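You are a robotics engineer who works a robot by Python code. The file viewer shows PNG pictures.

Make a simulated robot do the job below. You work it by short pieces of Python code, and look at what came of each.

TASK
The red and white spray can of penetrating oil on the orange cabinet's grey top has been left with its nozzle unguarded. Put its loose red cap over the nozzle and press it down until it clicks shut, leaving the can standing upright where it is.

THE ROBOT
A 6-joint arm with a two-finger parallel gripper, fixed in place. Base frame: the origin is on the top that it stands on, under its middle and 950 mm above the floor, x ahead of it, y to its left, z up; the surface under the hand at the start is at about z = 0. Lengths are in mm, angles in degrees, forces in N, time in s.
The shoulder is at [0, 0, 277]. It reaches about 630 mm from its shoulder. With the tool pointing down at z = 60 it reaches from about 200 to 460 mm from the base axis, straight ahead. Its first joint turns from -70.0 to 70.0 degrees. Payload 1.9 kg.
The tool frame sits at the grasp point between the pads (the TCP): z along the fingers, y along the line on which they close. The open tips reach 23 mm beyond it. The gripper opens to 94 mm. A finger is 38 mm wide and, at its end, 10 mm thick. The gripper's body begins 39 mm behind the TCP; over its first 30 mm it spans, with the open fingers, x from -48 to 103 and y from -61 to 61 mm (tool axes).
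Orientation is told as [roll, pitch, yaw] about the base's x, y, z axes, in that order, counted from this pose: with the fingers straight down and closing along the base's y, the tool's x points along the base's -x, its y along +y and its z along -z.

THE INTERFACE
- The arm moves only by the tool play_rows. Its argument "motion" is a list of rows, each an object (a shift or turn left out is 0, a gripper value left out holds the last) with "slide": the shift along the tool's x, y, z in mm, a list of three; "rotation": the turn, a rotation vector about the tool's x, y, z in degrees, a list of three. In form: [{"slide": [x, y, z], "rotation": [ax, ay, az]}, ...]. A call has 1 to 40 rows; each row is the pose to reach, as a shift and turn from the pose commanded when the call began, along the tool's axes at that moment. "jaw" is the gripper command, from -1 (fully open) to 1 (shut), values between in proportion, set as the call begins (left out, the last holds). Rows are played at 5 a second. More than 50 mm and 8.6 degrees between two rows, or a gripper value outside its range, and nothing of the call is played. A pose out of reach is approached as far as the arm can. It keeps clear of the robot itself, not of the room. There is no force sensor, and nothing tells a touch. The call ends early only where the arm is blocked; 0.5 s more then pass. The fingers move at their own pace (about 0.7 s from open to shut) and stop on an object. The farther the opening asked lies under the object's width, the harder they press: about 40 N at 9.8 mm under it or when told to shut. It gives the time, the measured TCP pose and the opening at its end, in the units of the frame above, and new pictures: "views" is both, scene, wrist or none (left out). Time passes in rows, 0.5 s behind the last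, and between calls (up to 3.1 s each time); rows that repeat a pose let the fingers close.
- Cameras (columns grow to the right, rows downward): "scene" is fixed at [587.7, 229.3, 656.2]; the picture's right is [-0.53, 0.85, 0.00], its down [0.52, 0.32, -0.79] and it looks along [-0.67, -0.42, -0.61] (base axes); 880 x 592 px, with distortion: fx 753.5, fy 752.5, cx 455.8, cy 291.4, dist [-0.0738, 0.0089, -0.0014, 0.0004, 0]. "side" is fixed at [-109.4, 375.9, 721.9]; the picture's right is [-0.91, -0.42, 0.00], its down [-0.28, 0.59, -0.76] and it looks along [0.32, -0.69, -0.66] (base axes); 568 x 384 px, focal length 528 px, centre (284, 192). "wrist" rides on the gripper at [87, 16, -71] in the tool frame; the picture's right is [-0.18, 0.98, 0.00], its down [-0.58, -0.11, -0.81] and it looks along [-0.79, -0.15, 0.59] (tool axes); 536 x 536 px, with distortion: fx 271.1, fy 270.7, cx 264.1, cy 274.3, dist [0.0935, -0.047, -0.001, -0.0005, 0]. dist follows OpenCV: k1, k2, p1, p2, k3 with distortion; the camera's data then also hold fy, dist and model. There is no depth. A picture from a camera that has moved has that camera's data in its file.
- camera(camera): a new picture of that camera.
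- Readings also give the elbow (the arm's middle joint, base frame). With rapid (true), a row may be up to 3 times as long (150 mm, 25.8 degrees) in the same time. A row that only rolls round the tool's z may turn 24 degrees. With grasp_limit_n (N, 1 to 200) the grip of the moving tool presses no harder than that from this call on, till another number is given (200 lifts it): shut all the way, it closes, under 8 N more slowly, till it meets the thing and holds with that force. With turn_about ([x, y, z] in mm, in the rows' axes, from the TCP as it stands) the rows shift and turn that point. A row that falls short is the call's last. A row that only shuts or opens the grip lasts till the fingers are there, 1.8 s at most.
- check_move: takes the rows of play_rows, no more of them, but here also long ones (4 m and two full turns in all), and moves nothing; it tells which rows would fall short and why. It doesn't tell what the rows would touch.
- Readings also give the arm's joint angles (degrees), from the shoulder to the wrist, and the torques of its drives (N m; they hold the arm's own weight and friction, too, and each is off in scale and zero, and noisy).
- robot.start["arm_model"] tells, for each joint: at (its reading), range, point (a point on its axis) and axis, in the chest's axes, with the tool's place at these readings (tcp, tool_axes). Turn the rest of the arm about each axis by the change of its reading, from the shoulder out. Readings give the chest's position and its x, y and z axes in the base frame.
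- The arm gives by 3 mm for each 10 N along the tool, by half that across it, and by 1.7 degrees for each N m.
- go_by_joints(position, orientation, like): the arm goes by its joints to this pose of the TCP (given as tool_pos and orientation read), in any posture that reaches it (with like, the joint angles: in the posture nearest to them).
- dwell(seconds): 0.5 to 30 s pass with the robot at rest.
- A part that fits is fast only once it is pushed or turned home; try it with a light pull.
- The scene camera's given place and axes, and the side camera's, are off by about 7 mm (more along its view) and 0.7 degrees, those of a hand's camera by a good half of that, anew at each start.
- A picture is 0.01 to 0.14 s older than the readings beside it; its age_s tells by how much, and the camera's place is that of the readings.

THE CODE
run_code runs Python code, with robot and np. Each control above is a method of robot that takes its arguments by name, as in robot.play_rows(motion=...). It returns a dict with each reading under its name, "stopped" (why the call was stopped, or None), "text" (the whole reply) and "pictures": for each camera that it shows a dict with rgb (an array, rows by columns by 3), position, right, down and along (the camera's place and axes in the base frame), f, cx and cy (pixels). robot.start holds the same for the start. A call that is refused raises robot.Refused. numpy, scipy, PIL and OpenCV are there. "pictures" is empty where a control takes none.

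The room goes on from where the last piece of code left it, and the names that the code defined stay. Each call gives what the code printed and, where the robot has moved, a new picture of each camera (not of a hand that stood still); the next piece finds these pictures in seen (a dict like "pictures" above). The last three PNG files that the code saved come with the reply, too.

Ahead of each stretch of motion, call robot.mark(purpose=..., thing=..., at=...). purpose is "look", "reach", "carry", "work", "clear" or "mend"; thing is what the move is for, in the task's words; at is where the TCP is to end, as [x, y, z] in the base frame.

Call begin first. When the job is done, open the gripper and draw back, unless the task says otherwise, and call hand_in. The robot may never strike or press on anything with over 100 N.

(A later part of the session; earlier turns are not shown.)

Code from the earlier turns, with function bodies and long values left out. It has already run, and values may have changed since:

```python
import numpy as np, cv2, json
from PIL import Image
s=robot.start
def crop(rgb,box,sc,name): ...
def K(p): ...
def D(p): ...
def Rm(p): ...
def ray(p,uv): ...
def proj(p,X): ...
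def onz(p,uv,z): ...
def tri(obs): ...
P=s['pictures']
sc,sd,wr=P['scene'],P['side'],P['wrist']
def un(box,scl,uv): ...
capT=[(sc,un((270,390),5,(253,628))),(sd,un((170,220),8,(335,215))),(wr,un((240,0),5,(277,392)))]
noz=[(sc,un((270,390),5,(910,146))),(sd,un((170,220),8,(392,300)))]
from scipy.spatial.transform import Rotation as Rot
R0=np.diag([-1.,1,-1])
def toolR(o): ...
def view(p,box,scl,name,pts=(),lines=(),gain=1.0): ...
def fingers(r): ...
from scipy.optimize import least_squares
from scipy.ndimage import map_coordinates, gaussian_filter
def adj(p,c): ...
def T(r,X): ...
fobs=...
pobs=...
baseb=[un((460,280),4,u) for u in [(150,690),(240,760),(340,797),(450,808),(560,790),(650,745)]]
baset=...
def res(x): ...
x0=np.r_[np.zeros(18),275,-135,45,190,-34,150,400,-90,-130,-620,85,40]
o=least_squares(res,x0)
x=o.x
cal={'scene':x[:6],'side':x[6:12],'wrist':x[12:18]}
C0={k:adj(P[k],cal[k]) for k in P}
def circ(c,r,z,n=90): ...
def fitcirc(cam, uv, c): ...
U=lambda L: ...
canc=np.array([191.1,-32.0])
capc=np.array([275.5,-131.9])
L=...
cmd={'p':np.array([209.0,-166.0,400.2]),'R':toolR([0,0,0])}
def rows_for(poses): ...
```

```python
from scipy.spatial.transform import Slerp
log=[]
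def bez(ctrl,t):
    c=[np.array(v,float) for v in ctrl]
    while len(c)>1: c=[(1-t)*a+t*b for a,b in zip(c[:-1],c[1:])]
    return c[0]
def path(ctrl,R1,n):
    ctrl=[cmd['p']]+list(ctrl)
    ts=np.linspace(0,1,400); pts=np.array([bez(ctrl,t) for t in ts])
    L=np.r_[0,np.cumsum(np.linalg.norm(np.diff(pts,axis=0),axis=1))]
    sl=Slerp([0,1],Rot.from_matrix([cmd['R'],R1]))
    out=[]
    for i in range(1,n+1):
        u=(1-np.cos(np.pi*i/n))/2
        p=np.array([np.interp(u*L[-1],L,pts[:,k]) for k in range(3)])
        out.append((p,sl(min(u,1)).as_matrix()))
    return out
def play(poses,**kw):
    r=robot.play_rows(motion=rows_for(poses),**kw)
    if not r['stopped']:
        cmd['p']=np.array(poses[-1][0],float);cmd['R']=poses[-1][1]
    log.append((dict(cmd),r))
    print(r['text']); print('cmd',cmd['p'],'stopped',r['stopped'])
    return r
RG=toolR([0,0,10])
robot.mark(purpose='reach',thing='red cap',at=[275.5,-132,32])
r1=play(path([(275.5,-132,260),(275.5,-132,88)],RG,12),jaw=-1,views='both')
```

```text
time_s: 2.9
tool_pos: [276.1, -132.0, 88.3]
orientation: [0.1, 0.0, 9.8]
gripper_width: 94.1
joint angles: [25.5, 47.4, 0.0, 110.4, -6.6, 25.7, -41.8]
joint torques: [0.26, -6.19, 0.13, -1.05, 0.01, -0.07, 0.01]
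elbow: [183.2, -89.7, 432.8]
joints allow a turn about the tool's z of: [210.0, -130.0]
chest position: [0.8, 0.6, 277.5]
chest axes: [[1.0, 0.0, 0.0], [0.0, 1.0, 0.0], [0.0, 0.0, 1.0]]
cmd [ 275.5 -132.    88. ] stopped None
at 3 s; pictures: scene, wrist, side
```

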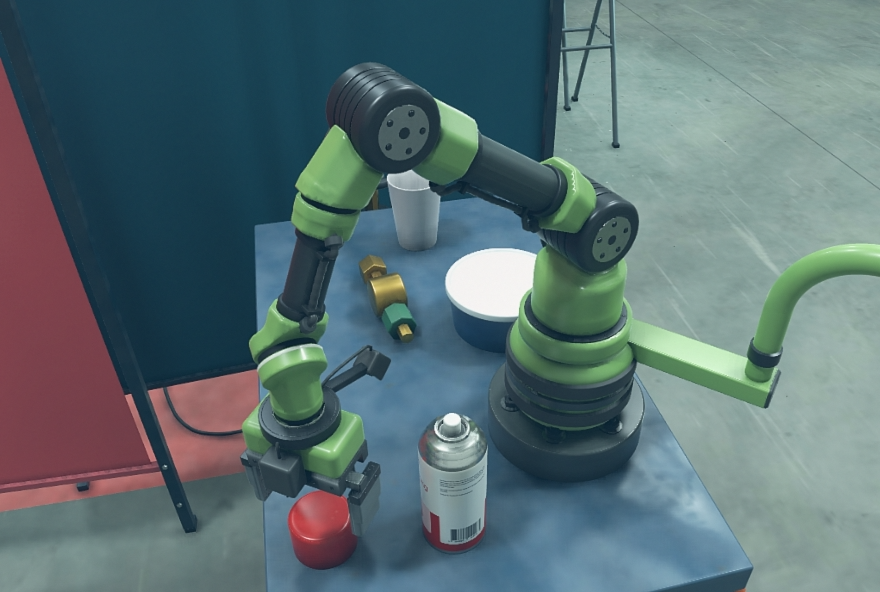

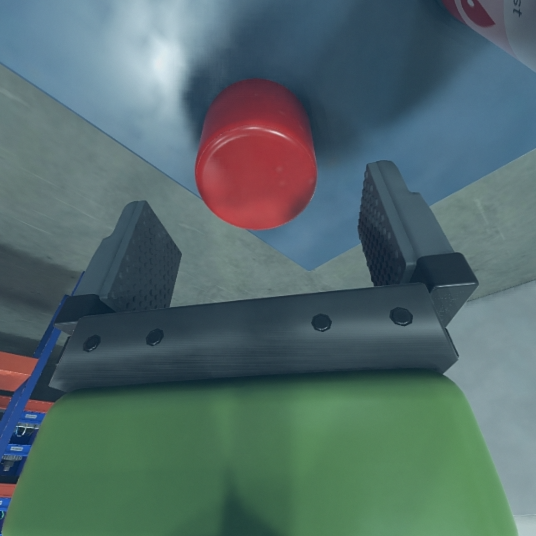

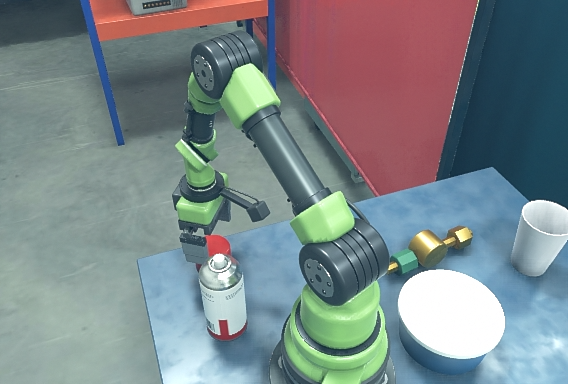

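```python
P1=dict(seen)
print({k:(v['position'],v.get('age_s')) for k,v in P1.items()})
R=toolR(r1['orientation']); print((P1['wrist']['position']-r1['tool_pos'])@R, Rm(P1['wrist'])@R)
C1={k:adj(P1[k],cal[k]) for k in P1}
L=[circ(capc,32,0),circ(capc,32,42),circ(capc,29,45),circ(canc,32.5,0)]
view(C1['wrist'],(170,50,350,250),5,'a.png',lines=L,gain=1.3)
view(C1['scene'],(230,390,410,590),5,'b.png',lines=L+fingers(r1),gain=1.3)
view(C1['side'],(160,170,280,300),8,'c.png',lines=fingers(r1),gain=1.2)
```

```text
{'scene': (array([587.7, 229.3, 656.2]), 0.099), 'wrist': (array([ 187.5, -129.8,  156.8]), 0.048), 'side': (array([-109.4,  375.9,  721.9]), 0.102)}
[ 86.93  17.37 -68.47] [[-0.18  0.98  0.  ]
 [-0.58 -0.11 -0.81]
 [-0.79 -0.15  0.59]]
at 3 s; pictures: a.png, b.png, c.png
```

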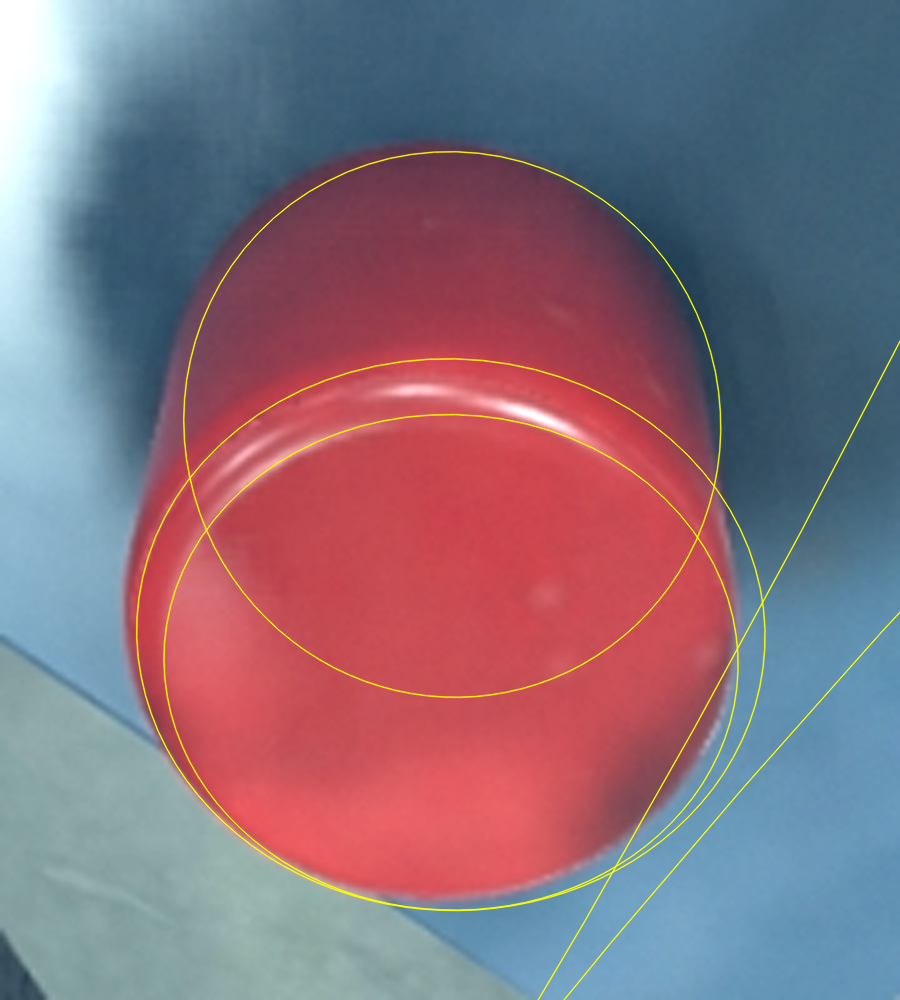

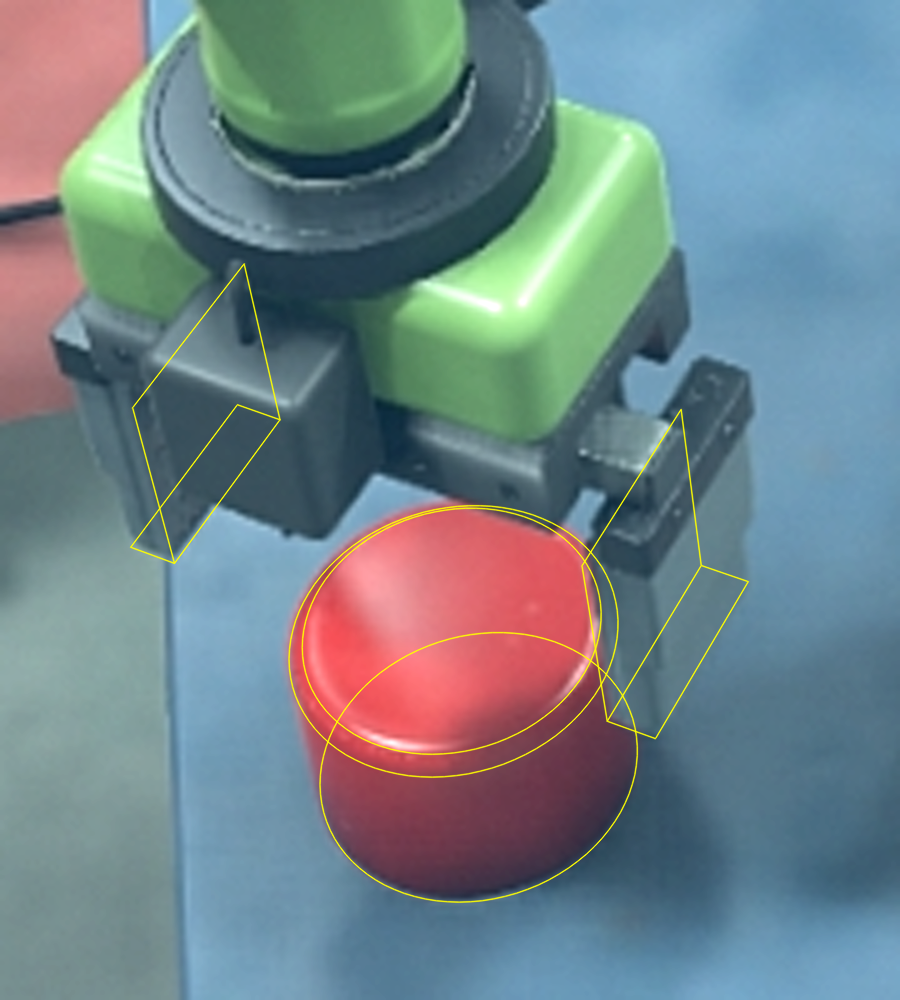

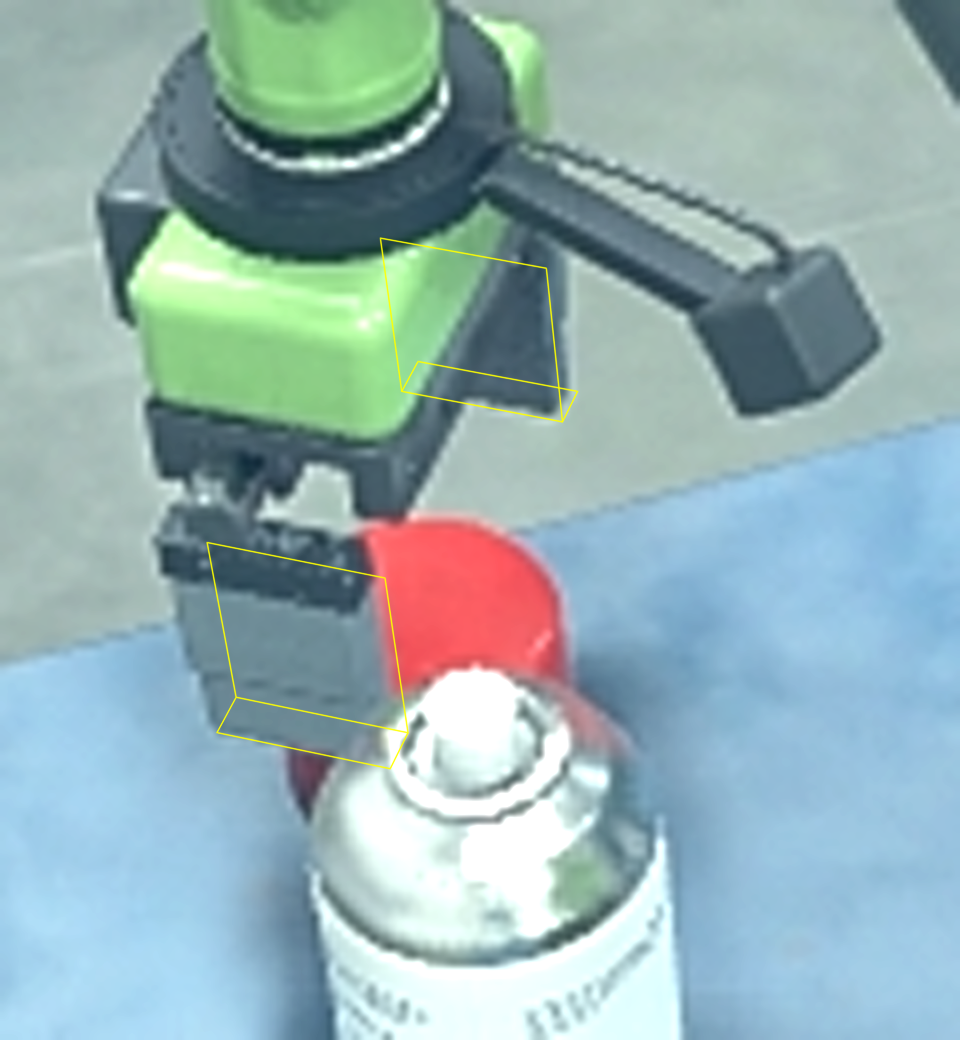

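```python
def camT(mount,pos,R,base=wr):
    # wrist camera from its mount (tool frame) and a tool pose
    q=dict(base); Rc=Rot.from_rotvec(np.radians(mount[3:6])).as_matrix()@RW0
    q['position']=pos+R@mount[:3]; q['right'],q['down'],q['along']=Rc@R.T
    return q
RW0=Rm(P1['wrist'])@toolR(r1['orientation'])
def capmodel(rb,rt,h,f,n=120):
    prof=[(rb,0)]+[(rt-f+f*np.cos(a),h-f+f*np.sin(a)) for a in np.linspace(0,np.pi/2,7)]
    return np.vstack([circ((0,0),r,z,n) for r,z in prof])
ANG=np.linspace(0,2*np.pi,360,endpoint=False); NN=np.c_[np.cos(ANG),np.sin(ANG)]
def normxy(p,uv): return cv2.undistortPointsIter(np.array(uv,float).reshape(-1,1,2),K(p),D(p),None,None,(3,100,1e-10)).reshape(-1,2)
def sil_res(cam,X,xy):
    c=(X-cam['position'])@Rm(cam).T; q=c[:,:2]/c[:,2:]
    h=(q@NN.T).max(0)
    return (xy@NN.T-h).max(1)*cam['f']
def outline(cam,X,n=90):
    q=proj(cam,X).astype(np.float32); H=cv2.convexHull(q)[:,0].astype(float); H=np.vstack([H,H[:1]])
    L=np.r_[0,np.cumsum(np.linalg.norm(np.diff(H,axis=0),axis=1))]; t=np.linspace(0,L[-1],n,endpoint=False)
    f=lambda t:np.c_[np.interp(t%L[-1],L,H[:,0]),np.interp(t%L[-1],L,H[:,1])]
    pts=f(t); tg=f(t+1.5)-f(t-1.5); nr=np.c_[tg[:,1],-tg[:,0]]; nr/=np.linalg.norm(nr,axis=1)[:,None]
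    nr*=np.sign(((pts-pts.mean(0))*nr).sum(1))[:,None]
    return pts,nr
def edges(rgb,pts,nr,w=4,mode='rgb',sig=0.6,minc=4):
    im=rgb.astype(float)
    if mode=='red': im=(im[...,0]-0.5*(im[...,1]+im[...,2]))[...,None]
    im=gaussian_filter(im,(sig,sig,0)); t=np.arange(-w,w+.01,.1); out=[];ok=[]
    for p,n in zip(pts,nr):
        tg=np.array([-n[1],n[0]]); pr=0
        for d in(-1,0,1):
            q=p+d*tg+t[:,None]*n
            pr=pr+np.stack([map_coordinates(im[...,c],[q[:,1],q[:,0]],order=1,mode='nearest') for c in range(im.shape[2])],1)/3
        g=np.gradient(gaussian_filter(pr,(4,0),mode='nearest'),axis=0)*10
        g=np.linalg.norm(g,axis=1) if mode=='rgb' else -g[:,0]
        i=g.argmax(); a=i;b=i
        while a>0 and g[a-1]>.6*g[i]: a-=1
        while b<len(g)-1 and g[b+1]>.6*g[i]: b+=1
        ww=g[a:b+1]-.6*g[i]; tt=(t[a:b+1]*ww).sum()/max(ww.sum(),1e-9)
        out.append(p+tt*n); ok.append(g[i]>minc and 2<i<len(t)-3)
    return np.array(out),np.array(ok)
def dots(p,box,scl,name,uv,lines=(),gain=1.2):
    view(p,box,scl,name,lines=lines,gain=gain); im=np.array(Image.open(name))
    for q in (np.array(uv)-box[:2]+.5)*scl-.5: cv2.circle(im,(int(round(q[0])),int(round(q[1]))),2,(0,255,0),-1)
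    Image.fromarray(im).save(name)
M=capmodel(32,31.3,45,3.5)
E={}
for name,cam,c,w in [('scene0',C0['scene'],capc,3),('side0',C0['side'],capc,3),('wrist0',C0['wrist'],capc,3),('wrist1',C1['wrist'],capc+[-0.5,-2],5)]:
    pts,nr=outline(cam,M+[*c,0]); e,ok=edges(cam['rgb'],pts,nr,w,'rgb')
    if name=='side0': ok&=e[:,1]<253
    E[name]=e[ok]
dots(C0['scene'],(280,480,370,580),9,'a.png',E['scene0'])
dots(C1['wrist'],(170,50,350,250),5,'b.png',E['wrist1'])
dots(C0['wrist'],(255,25,335,115),9,'c.png',E['wrist0'])
```

```text
at 3 s; pictures: a.png, b.png, c.png
```

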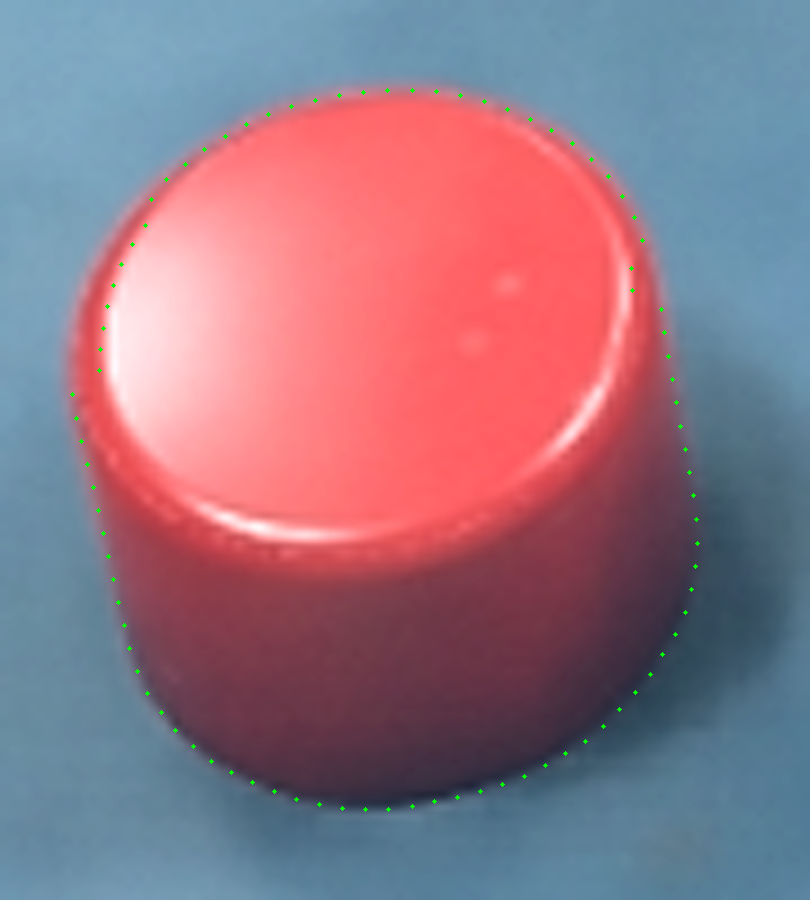

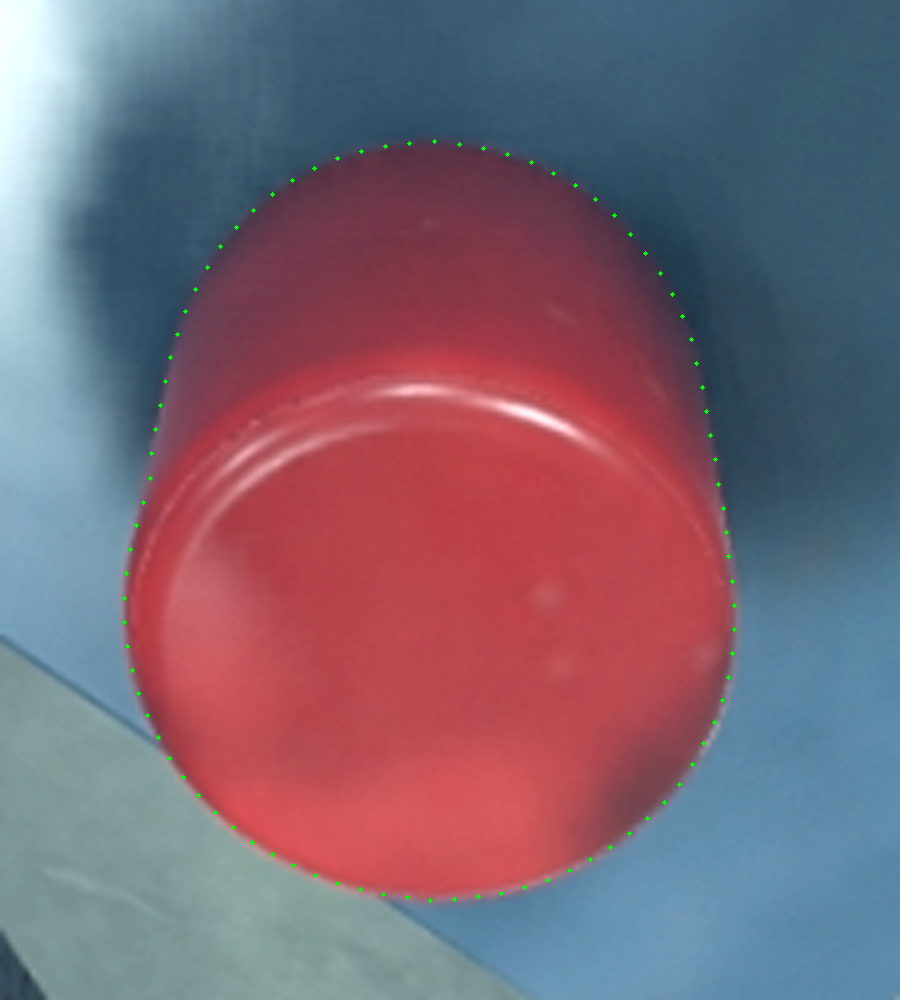

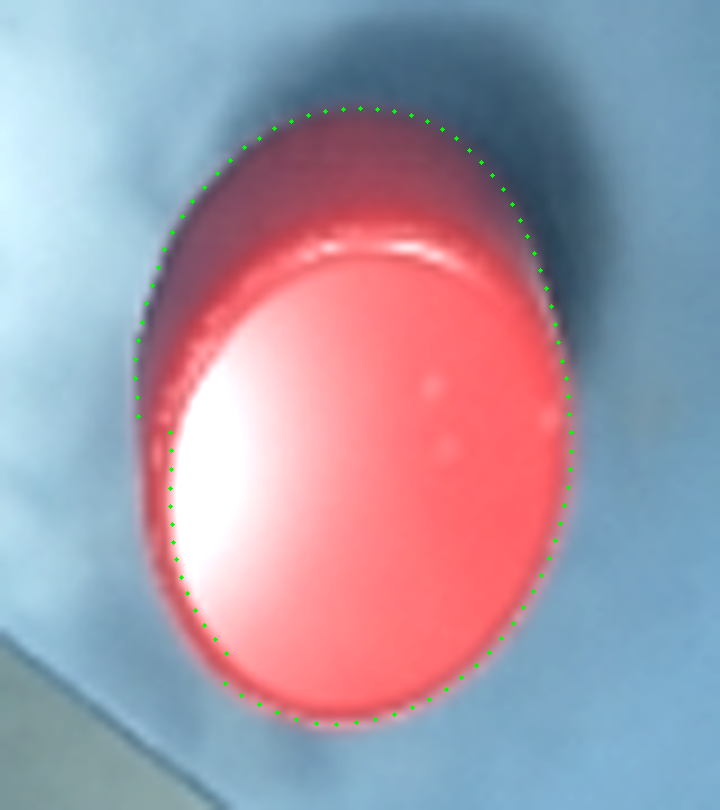

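```python
for name,cam,c,w in [('scene0',C0['scene'],capc,3),('side0',C0['side'],capc,3),('wrist0',C0['wrist'],capc,3),('wrist1',C1['wrist'],capc+[-0.5,-2],5)]:
    pts,nr=outline(cam,M+[*c,0]); e,ok=edges(cam['rgb'],pts,nr,w,'red')
    if name=='side0': ok&=e[:,1]<253
    E[name]=e[ok]
def lineedges(p,a,b,n=14,w=4):
    a=np.array(a,float);b=np.array(b,float); t=np.linspace(0,1,n)[:,None]; pts=a+(b-a)*t
    d=(b-a)/np.linalg.norm(b-a); nr=np.tile([d[1],-d[0]],(n,1))
    e,ok=edges(p['rgb'],pts,nr,w,'rgb',minc=3); return e[ok]
# table edges: F front (x+,y-), L left end (x+,y+), B back, Rr right end
TE=[('scene0','F',lineedges(sc,(255,235),(267,585))),('scene0','B',lineedges(sc,(655,410),(746,558))),('scene0','L',lineedges(sc,(660,589),(745,569))),('scene0','R',lineedges(sc,(262,224),(335,215),8)),('scene0','R',lineedges(sc,(450,201),(518,193),8)),
('side0','F',lineedges(sd,(142,258),(190,246),6)),('side0','F',lineedges(sd,(238,233),(305,216),6)),('side0','F',lineedges(sd,(385,195),(485,169),8)),('side0','L',lineedges(sd,(139,266),(161,378),10)),('side0','R',lineedges(sd,(497,172),(526,200),5)),
('wrist0','F',lineedges(wr,(140,7),(320,145))),('wrist0','L',lineedges(wr,(332,143),(456,6))),
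('wrist1','F',lineedges(P1['wrist'],(8,68),(190,191))),('wrist1','F',lineedges(P1['wrist'],(256,237),(305,267),5)),('wrist1','L',lineedges(P1['wrist'],(316,267),(354,247),5)),('wrist1','L',lineedges(P1['wrist'],(436,204),(528,154),8))]
fobs2={'scene0':fobs['scene'],'side0':fobs['side'],
 'scene1':[((-19,47,23),un((230,390),5,(606,718))),((-19,-47,23),un((230,390),5,(178,562)))],
 'side1':[((19,-47,23),un((160,170),8,(558,416)))]}
base={'scene0':sc,'scene1':sc,'side0':sd,'side1':sd,'wrist0':wr,'wrist1':wr}
Exy={k:normxy(base[k],v) for k,v in E.items()}
poses0=[(np.array([209.0,-166.0,400.2]),toolR([0,0,0])),(np.array([275.5,-132,88.]),RG)]
def unpack(x):
    tp=[(p+x[18+6*i:21+6*i],Rot.from_rotvec(np.radians(x[21+6*i:24+6*i])).as_matrix()@R) for i,(p,R) in enumerate(poses0)]
    C={'scene0':adj(sc,x[:6]),'side0':adj(sd,x[6:12])}; C['scene1']=C['scene0'];C['side1']=C['side0']
    for i,(p,R) in enumerate(tp): C['wrist%d'%i]=camT(x[12:18],p,R)
    return C,tp
def res2(x,parts=False):
    C,tp=unpack(x); y=x[30:]; r={}
    r['prior']=np.r_[x[:3]/5,x[3:6]/.5,x[6:9]/5,x[9:12]/.5,(x[12:15]-[87,16,-71])/3,x[15:18]/.35,x[18:21]/.6,x[21:24]/.12,x[24:27]/.6,x[27:30]/.12]
    for k,L in fobs2.items():
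        p,R=tp[int(k[-1])]; r['f'+k]=np.concatenate([(proj(C[k],p+R@X)[0]-uv)/1.0 for X,uv in L])
    p,R=tp[0]; r['fw']=np.concatenate([(proj(C['wrist0'],p+R@X)[0]-uv)/1.2 for X,uv in fobs['wrist']])
    Mx=capmodel(*y[2:6],n=90)+[y[0],y[1],0]
    for k in Exy: r['cap'+k]=sil_res(C[k],Mx,Exy[k])/0.8
    th=np.radians(y[6]); u=np.array([np.cos(th),np.sin(th)]); v=np.array([-u[1],u[0]])
    for i,(k,e,pts) in enumerate(TE):
        X=onz(C[k],pts,0); ax,off={'L':(u,y[7]),'R':(u,y[8]),'F':(v,y[9]),'B':(v,y[10])}[e]
        X2=X.copy(); X2[:,:2]-=np.outer(X[:,:2]@ax-off,ax); X3=X2+np.r_[-ax[1],ax[0],0]
        a=proj(C[k],X2); d=proj(C[k],X3)-a; d/=np.linalg.norm(d,axis=1)[:,None]
        r['t%d'%i+k+e]=((pts-a)[:,0]*d[:,1]-(pts-a)[:,1]*d[:,0])/0.9
    r['base']=np.r_[np.linalg.norm(onz(C['scene0'],baseb,0)[:,:2],axis=1)-y[11],np.linalg.norm(onz(C['scene0'],baset,y[12])[:,:2],axis=1)-y[11]+1]/1.2
    r['noz']=np.concatenate([(proj(C[k+'0'],y[13:16])[0]-uv)/.6 for k,uv in pobs['noz'].items()])
    return r if parts else np.concatenate(list(r.values()))
th=np.degrees(np.arctan2(-84.6+623.9,408.8+134.7)); u=np.array([np.cos(np.radians(th)),np.sin(np.radians(th))]); v=np.array([-u[1],u[0]])
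x0=np.r_[cal['scene'],cal['side'],np.array([87,16,-71])+cal['wrist'][:3]@RW0,0,0,0,np.zeros(12),275,-133,32,31.3,45,3.5,th,u@[408.8,-84.6],u@[-134.7,-623.9],v@[408.8,-84.6],110,89,45,191,-32,160]
o2=least_squares(res2,x0,loss='soft_l1',diff_step=None,x_scale='jac',max_nfev=40); x2=o2.x
print(x2[:30].reshape(5,6)); print(x2[30:])
print(np.sqrt(np.diag(np.linalg.inv(o2.jac.T@o2.jac)))[30:])
for k,v_ in res2(x2,True).items(): print(k,len(v_),round(v_.mean(),2),round(v_.std(),2))
```

```text
[[ -4.74  -2.15   6.67  -0.6    0.06  -0.48]
 [ -5.26   1.83  -1.51   0.45   0.12  -0.35]
 [ 87.26  18.72 -77.05  -0.1   -0.24  -0.39]
 [ -0.01  -0.09  -0.16  -0.02   0.01  -0.01]
 [ -0.01   0.41   1.38   0.05   0.02   0.02]]
[ 274.32 -132.88   32.07   31.68   46.87    5.96   44.9   228.7  -538.15 -347.3   117.45   88.82   44.87  190.44  -32.29  159.74]
[0.58 0.6  0.13 0.13 1.19 1.83 0.17 0.85 2.79 0.61 0.84 0.67 1.05 0.9  0.82 1.14]
prior 30 -0.09 0.83
fscene0 6 0.09 0.34
fside0 6 -0.2 0.37
fscene1 4 -0.14 0.45
fside1 2 -0.18 0.24
fw 8 -0.14 0.88
capscene0 90 0.02 0.16
capside0 40 0.01 0.19
capwrist0 90 -0.08 0.34
capwrist1 90 0.02 0.21
t0scene0F 14 0.2 0.31
t1scene0B 14 -0.16 0.87
t2scene0L 14 -0.2 0.13
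t3scene0R 8 -0.23 0.11
t4scene0R 8 0.1 0.16
t5side0F 6 -0.03 0.15
t6side0F 6 -0.34 0.27
t7side0F 8 0.02 0.05
t8side0L 10 0.29 0.06
t9side0R 5 0.17 0.04
t10wrist0F 14 -0.08 0.34
t11wrist0L 14 -0.18 0.14
t12wrist1F 14 -0.11 0.47
t13wrist1F 5 0.54 0.25
t14wrist1L 5 -0.07 0.14
t15wrist1L 8 0.34 0.19
base 15 0.03 0.58
noz 4 -0.04 0.21
at 3 s; pictures: none, as the robot has not moved
```

```python
g=np.array([274.4,-132.9,34.])
robot.mark(purpose='reach',thing='red cap',at=list(map(float,g)))
r2=play(path([(274.4,-132.9,65),g],RG,5),views='none')
r3=play([(g,RG)],jaw=1,views='both')
```

```text
time_s: 4.5
tool_pos: [272.6, -132.5, 33.7]
orientation: [0.1, 0.0, 9.8]
gripper_width: 94.1
joint angles: [25.8, 58.4, 0.0, 108.0, -4.1, 15.7, -39.5]
joint torques: [-0.08, -6.5, 0.06, -1.08, -0.02, -0.07, 0.06]
elbow: [206.3, -98.7, 390.6]
joints allow a turn about the tool's z of: [210.0, -130.0]
chest position: [0.8, 0.6, 277.5]
chest axes: [[1.0, 0.0, 0.0], [0.0, 1.0, 0.0], [0.0, 0.0, 1.0]]
cmd [ 274.4 -132.9   34. ] stopped None
time_s: 5.5
tool_pos: [272.6, -132.5, 33.5]
orientation: [0.0, 0.0, 9.8]
gripper_width: 64.3
joint angles: [25.8, 58.4, 0.0, 108.0, -4.1, 15.7, -39.4]
joint torques: [-0.04, -6.93, 0.06, -0.94, -0.08, 0.03, 0.07]
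elbow: [206.3, -98.7, 390.6]
joints allow a turn about the tool's z of: [210.0, -130.0]
chest position: [0.8, 0.6, 277.5]
chest axes: [[1.0, 0.0, 0.0], [0.0, 1.0, 0.0], [0.0, 0.0, 1.0]]
cmd [ 274.4 -132.9   34. ] stopped None
at 6 s; pictures: scene, wrist, side
```

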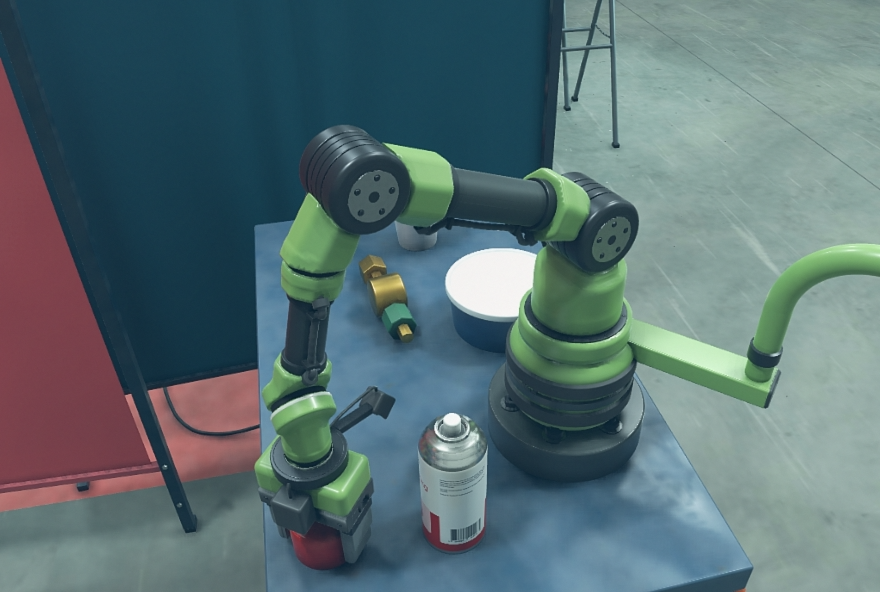

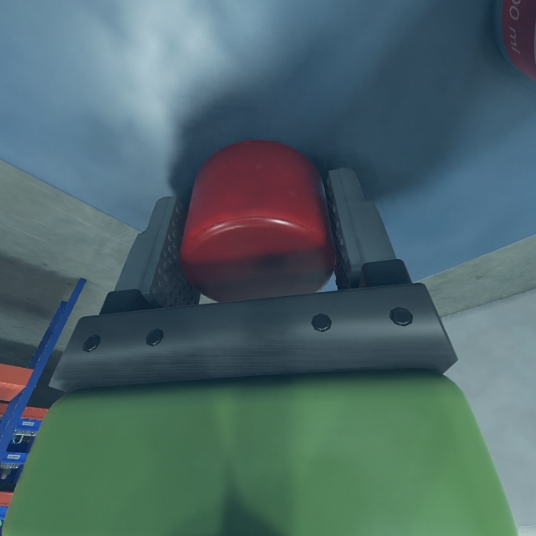

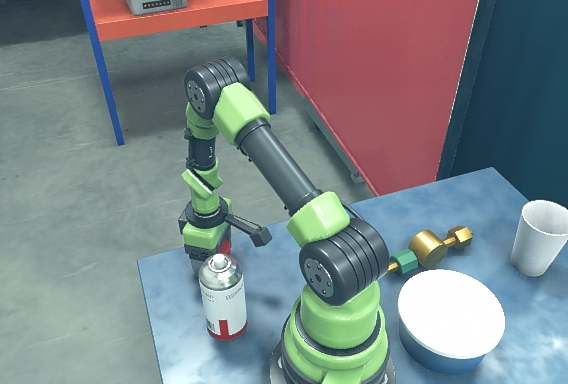

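```python
P2=dict(seen)
am=s['arm_model']
def fk(q):
    p=np.array(am['tcp'],float);R=np.array(am['tool_axes'],float).T
    for i in range(6,-1,-1):
        a=np.array(am['axis'][i],float)
        if not a.any(): continue
        Q=Rot.from_rotvec(a/np.linalg.norm(a)*np.radians(q[i]-am['at'][i])).as_matrix(); c=np.array(am['point'][i])
        p=c+Q@(p-c);R=Q@R
    return p+[0,0,277],Rot.from_matrix(R@R0.T).as_euler('xyz',degrees=True)
for c,r in log: print(c['p'],r['tool_pos'],*fk(r['joint angles']))
print(P2['wrist']['position'], P2['wrist']['position']-RG@[87,16,-71])
Cb,tp=unpack(x2); mount=x2[12:18]; capdim=x2[32:36]
Cw=camT(mount,g,RG,P2['wrist']); Cs=adj(P2['scene'],x2[:6])
Mc=capmodel(*capdim)
pts,nr=outline(Cw,Mc+[x2[30],x2[31],0]); e,ok=edges(Cw['rgb'],pts,nr,5,'red'); ok&=e[:,1]<290; ew2=e[ok]
f=lambda v:sil_res(Cw,Mc+v,normxy(Cw,ew2))
oo=least_squares(f,[274,-133,0],loss='soft_l1',f_scale=.5); print(oo.x,oo.fun.std(),'in tool',RG.T@(oo.x-g))
dots(Cw,(140,120,400,320),4,'a.png',ew2,lines=[circ(oo.x,32,oo.x[2])]+fingers(dict(r3,tool_pos=g)),gain=1.5)
view(Cs,(240,440,400,590),6,'b.png',lines=[circ(x2[30:32],32.07,0)]+fingers(dict(r3,tool_pos=g)),gain=1.4)
can=np.array([190.4,-32.3])
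pp=path([(274.4,-132.9,215),(274.4,-132.9,232),(225,-73,232),(190.4,-32.3,208)],RG,13)
for p,_ in pp: print(p,'axis dist',np.linalg.norm(p[:2]-can).round(0),'cap bottom',(p[2]-34).round(0))
```

```text
[ 275.5 -132.    88. ] [276.1, -132.0, 88.3] [ 275.34 -131.4    88.28] [-0.03  0.03  9.89]
[ 274.4 -132.9   34. ] [272.6, -132.5, 33.7] [ 273.18 -132.14   33.28] [-0.04  0.01  9.92]
[ 274.4 -132.9   34. ] [272.6, -132.5, 33.5] [ 273.18 -132.14   33.28] [-0.04  0.01  9.82]
[ 184.7 -129.5  102.8] [ 273.16 -130.15   31.8 ]
[ 275.43 -133.     -0.52] 0.8918432636953232 in tool [-0.99 -0.27 34.52]
[ 274.4  -132.9    38.27] axis dist 131.0 cap bottom 4.0
[ 274.4  -132.9    50.85] axis dist 131.0 cap bottom 17.0
[ 274.37 -132.86   70.99] axis dist 131.0 cap bottom 37.0
[ 274.21 -132.67   97.52] axis dist 131.0 cap bottom 64.0
[ 273.61 -131.94  128.9 ] axis dist 130.0 cap bottom 95.0
[ 271.66 -129.58  163.18] axis dist 127.0 cap bottom 129.0
[ 265.58 -122.24  197.17] axis dist 117.0 cap bottom 163.0
[ 249.71 -103.09  219.67] axis dist 92.0 cap bottom 186.0
[229.88 -79.27 223.16] axis dist 61.0 cap bottom 189.0
[213.04 -59.14 219.42] axis dist 35.0 cap bottom 185.0
[200.55 -44.29 214.08] axis dist 16.0 cap bottom 180.0
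[192.94 -35.29 209.69] axis dist 4.0 cap bottom 176.0
[190.4 -32.3 208. ] axis dist 0.0 cap bottom 174.0
at 6 s; pictures: a.png, b.png
```

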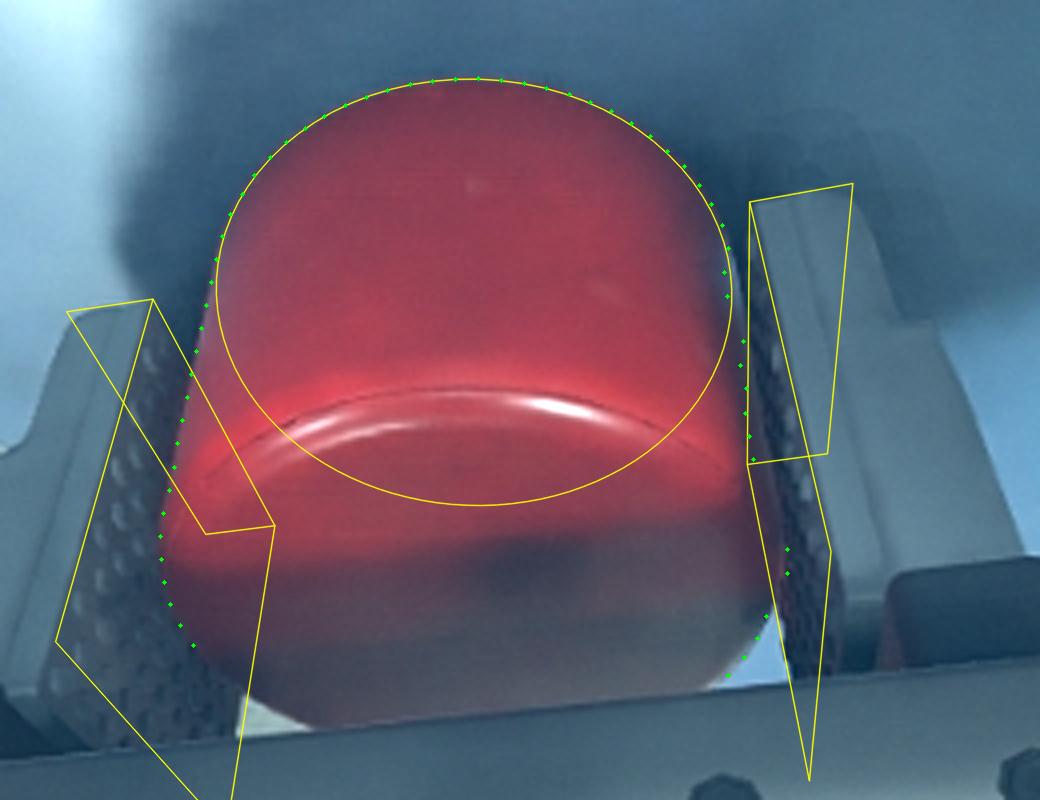

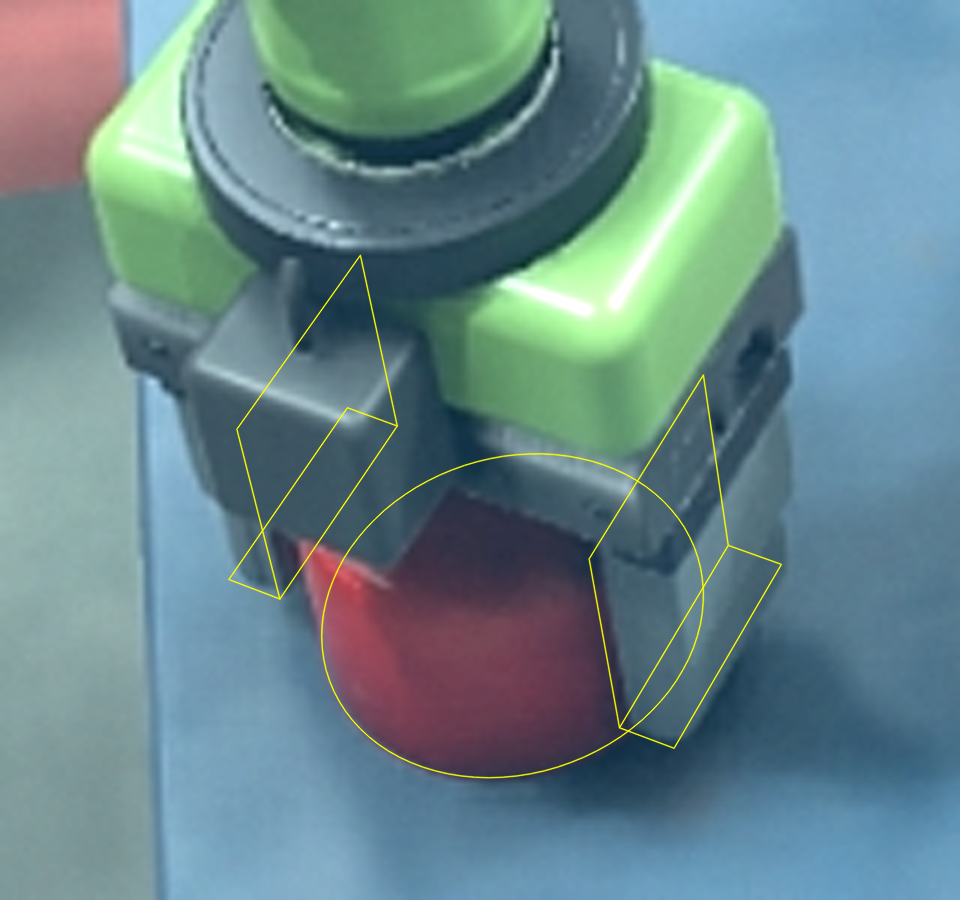

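```python
robot.mark(purpose='carry',thing='red cap onto the spray can',at=[189.5,-32.2,165])
r4=play(path([(274.4,-132.9,215),(274.4,-132.9,232),(224,-73,232),(189.5,-32.2,206)],RG,14),views='both')
print(fk(r4['joint angles']))
```

```text
time_s: 8.8
tool_pos: [188.6, -32.0, 206.6]
orientation: [0.0, 0.0, 9.7]
gripper_width: 64.3
joint angles: [9.7, 7.8, 0.0, 138.8, -10.0, 38.7, -29.4]
joint torques: [-0.17, -3.39, 0.08, -1.59, 0.04, -0.08, 0.06]
elbow: [60.3, -9.8, 527.0]
joints allow a turn about the tool's z of: [200.0, -140.0]
chest position: [0.8, 0.6, 277.5]
chest axes: [[1.0, 0.0, 0.0], [0.0, 1.0, 0.0], [0.0, 0.0, 1.0]]
cmd [189.5 -32.2 206. ] stopped None
(array([188.22, -32.21, 206.36]), array([-0.04, -0.04,  9.78]))
at 9 s; pictures: scene, wrist, side
```

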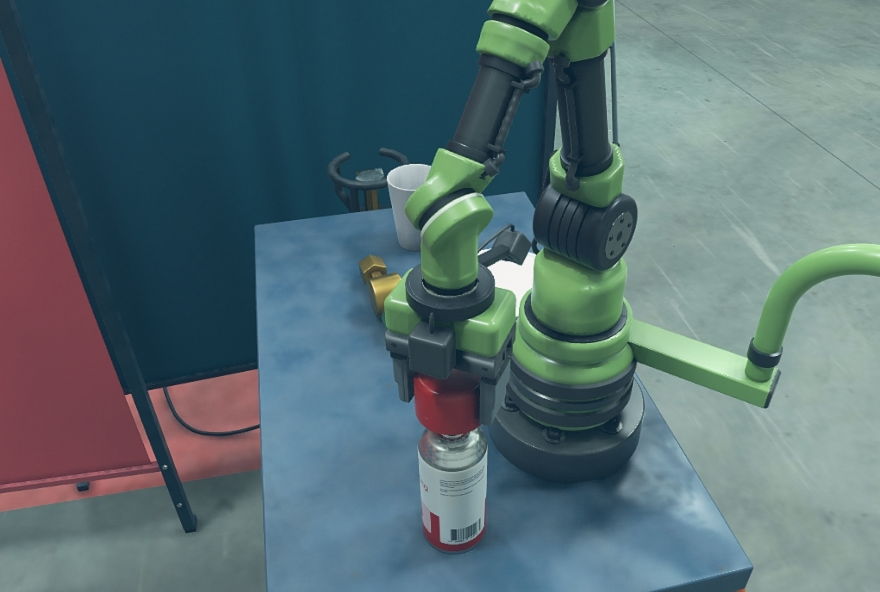

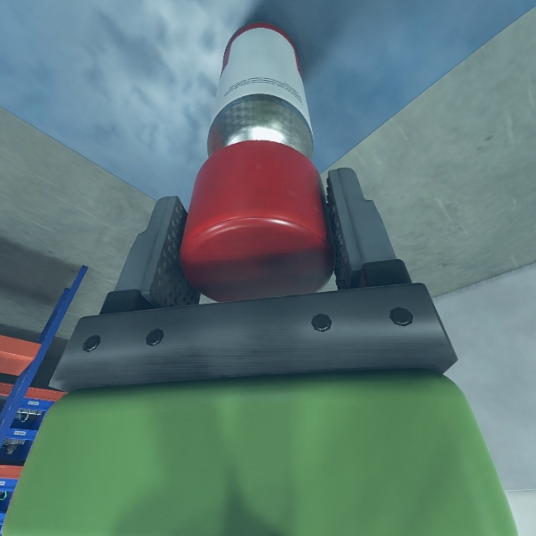

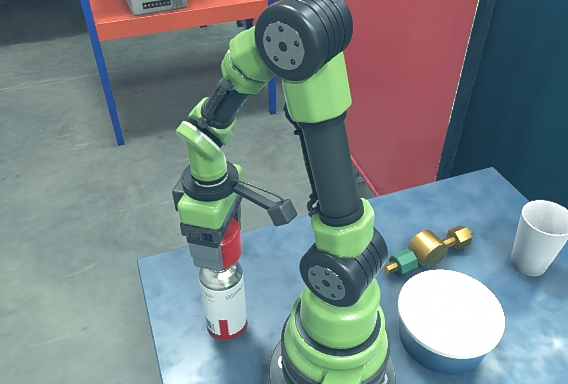

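```python
P3=dict(seen)
t3=fk(r4['joint angles'])[0]
C3={'wrist':camT(mount,t3,RG,P3['wrist']),'scene':adj(P3['scene'],x2[:6]),'side':adj(P3['side'],x2[6:12])}
cb=t3+RG@[-1,-.3,34.5]; print(cb)
L=[circ(cb,32.07,cb[2]),circ(can,32.4,0),circ(can,32.3,126),circ(can,16.5,149)]
view(C3['wrist'],(170,10,350,230),5,'a.png',lines=L,gain=1.2)
view(C3['scene'],(385,355,525,565),5,'b.png',lines=L,gain=1.2)
view(C3['side'],(175,205,275,350),8,'c.png',lines=L,gain=1.0)
```

```text
[189.26 -32.33 171.86]
at 9 s; pictures: a.png, b.png, c.png
```

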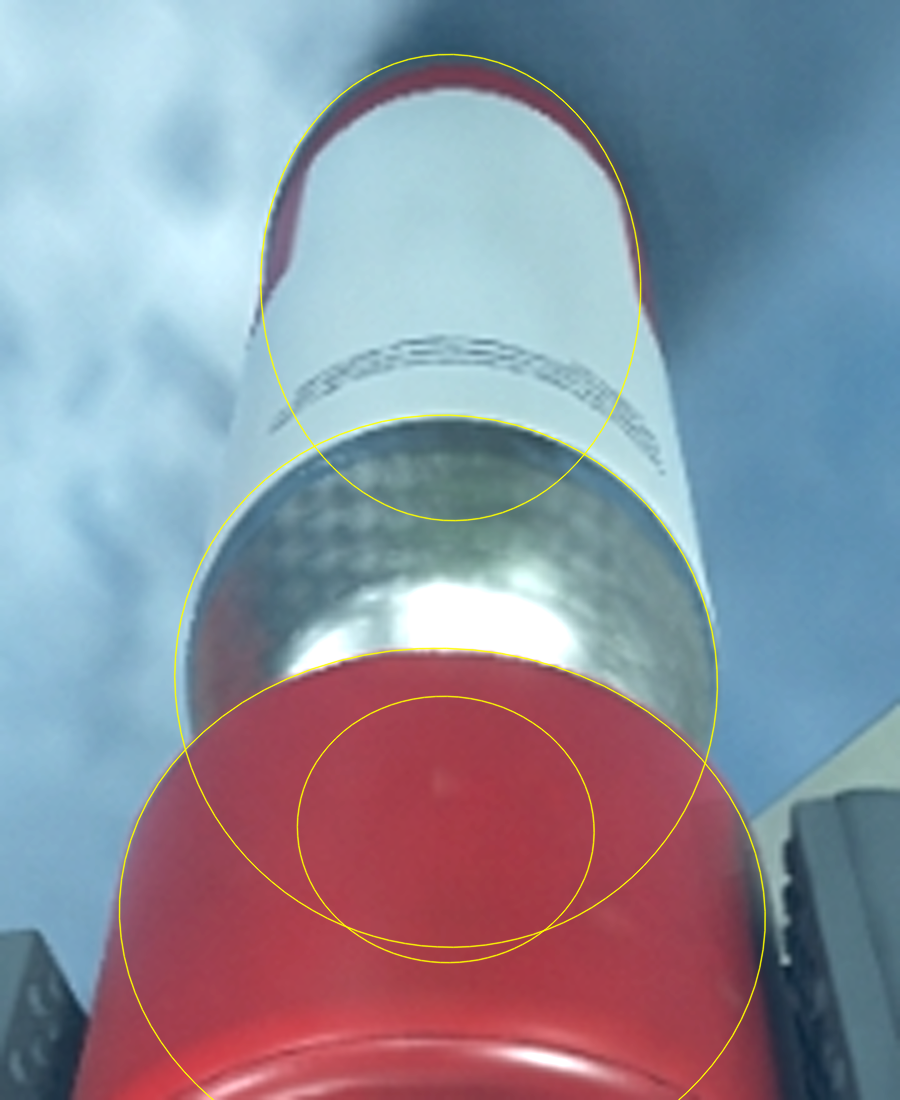

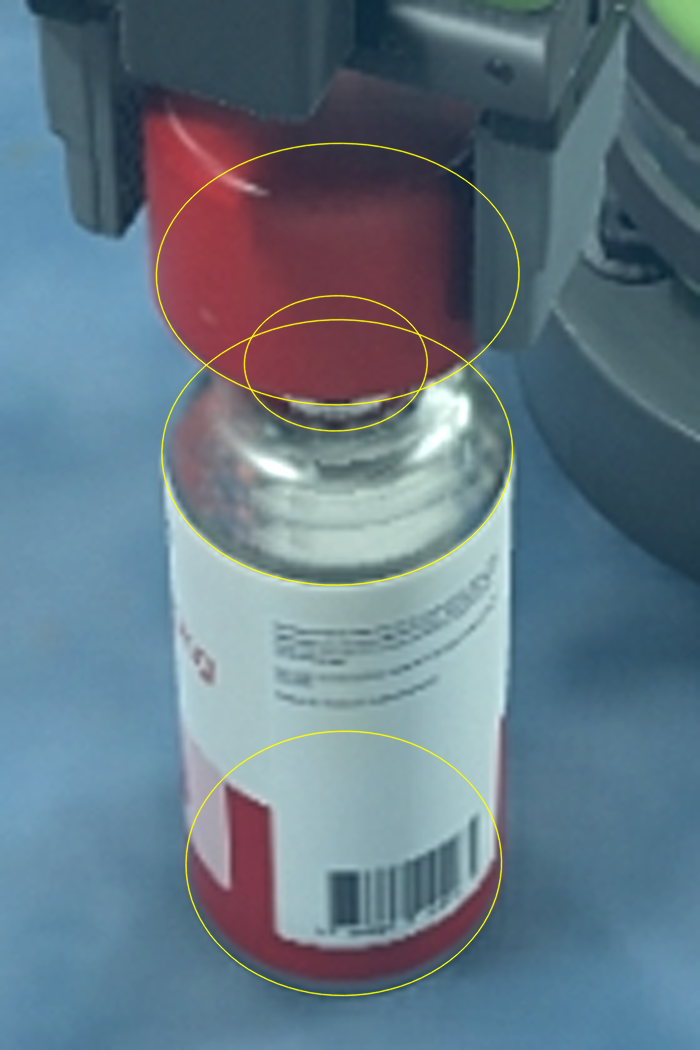

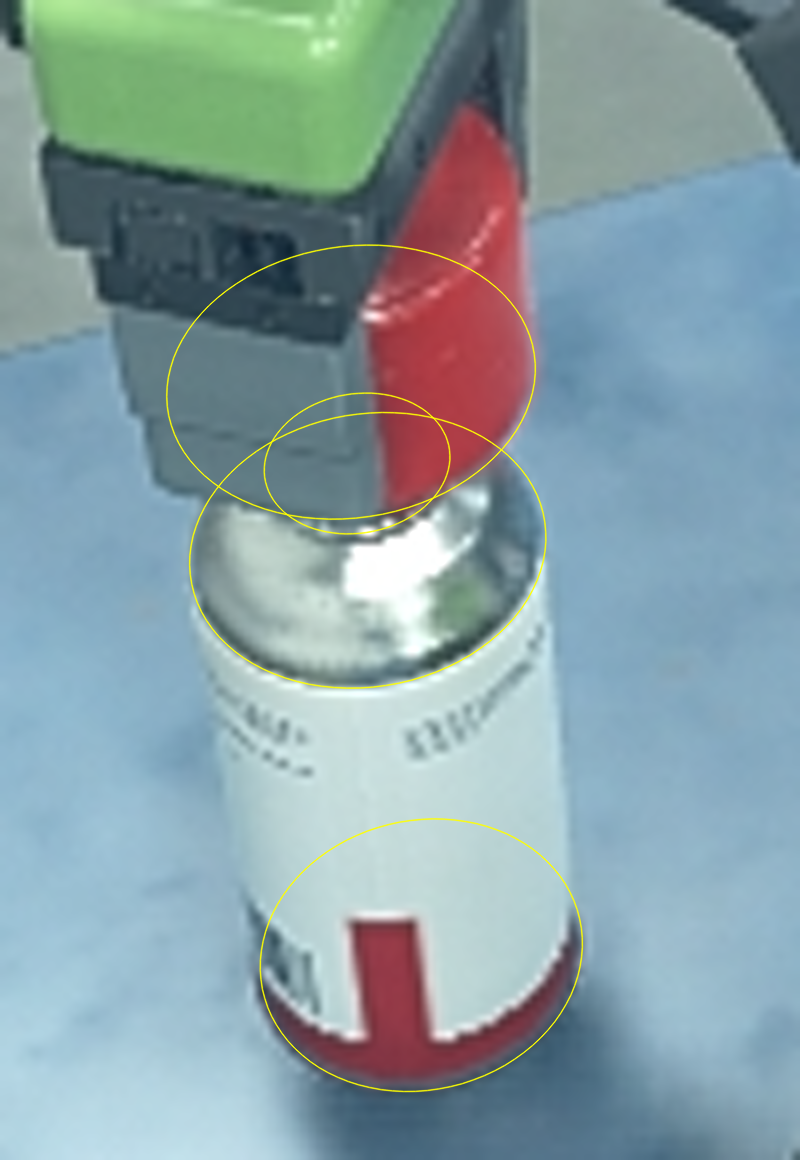

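```python
def arc_edges(cam,c,r,z,a0,a1,n=40,w=3,mode='rgb'):
    a=np.radians(np.linspace(a0,a1,n)); f=lambda a:proj(cam,np.c_[c[0]+r*np.cos(a),c[1]+r*np.sin(a),np.full(n,z)])
    pts=f(a); tg=f(a+.01)-f(a-.01); nr=np.c_[tg[:,1],-tg[:,0]]; nr/=np.linalg.norm(nr,axis=1)[:,None]
    nr*=np.sign(((pts-proj(cam,[c[0],c[1],z]))*nr).sum(1))[:,None]
    e,ok=edges(cam['rgb'],pts,nr,w,mode); return e[ok]
def side_edges(cam,c,r,z0,z1,sides=(1,-1),n=14,w=3,mode='rgb'):
    d=cam['position'][:2]-c[:2]; az=np.arctan2(d[1],d[0]); b=np.arccos(r/np.linalg.norm(d)); out=[]
    for sg in sides:
        a=az+sg*b; z=np.linspace(z0,z1,n); X=np.c_[np.full(n,c[0]+r*np.cos(a)),np.full(n,c[1]+r*np.sin(a)),z]
        pts=proj(cam,X); tg=proj(cam,X+[0,0,1])-pts; nr=np.c_[tg[:,1],-tg[:,0]]; nr/=np.linalg.norm(nr,axis=1)[:,None]
        nr*=np.sign(((proj(cam,X+[np.cos(a),np.sin(a),0])-pts)*nr).sum(1))[:,None]
        e,ok=edges(cam['rgb'],pts,nr,w,mode); out.append(e[ok])
    return np.vstack(out)
def azi(cam,c): d=cam['position'][:2]-c[:2]; return np.degrees(np.arctan2(d[1],d[0]))
Cs0={'scene':Cb['scene0'],'side':Cb['side0'],'wrist':C3['wrist']}
lab={k:arc_edges(c,can,32.2,126.3,azi(c,can)-55,azi(c,can)+55,w=2.5) for k,c in Cs0.items()}
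csd={k:side_edges(c,can,32.2,60 if k!='wrist' else 70,118,w=2.5) for k,c in Cs0.items()}
cbt={k:arc_edges(c,can,32.2,8,azi(c,can)-50,azi(c,can)+50,w=2.5,n=20,mode='red') for k,c in Cs0.items()}
ce={}
ce['wrist']=np.vstack([arc_edges(C3['wrist'],cb,32.07,cb[2],azi(C3['wrist'],cb)-62,azi(C3['wrist'],cb)+62,mode='red'),side_edges(C3['wrist'],cb,32,cb[2]+3,cb[2]+36,sides=(1,),mode='red')])
ce['scene']=np.vstack([arc_edges(C3['scene'],cb,32.07,cb[2],-52,72,mode='red'),side_edges(C3['scene'],cb,32,cb[2]+2,cb[2]+35,sides=(-1,),mode='red')])
ce['side']=np.vstack([arc_edges(C3['side'],cb,32.07,cb[2],148,212,n=16,mode='red'),side_edges(C3['side'],cb,32,cb[2]+2,cb[2]+35,sides=(1,),mode='red')])
al=lambda k:np.vstack([lab[k],csd[k],cbt[k],ce[k]])
dots(C3['wrist'],(170,10,350,270),4,'a.png',al('wrist'),gain=1.1)
dots(C3['scene'],(385,355,525,565),5,'b.png',al('scene'),gain=1.1)
dots(C3['side'],(175,205,275,350),8,'c.png',al('side'),gain=1.0)
```

```text
at 9 s; pictures: a.png, b.png, c.png
```

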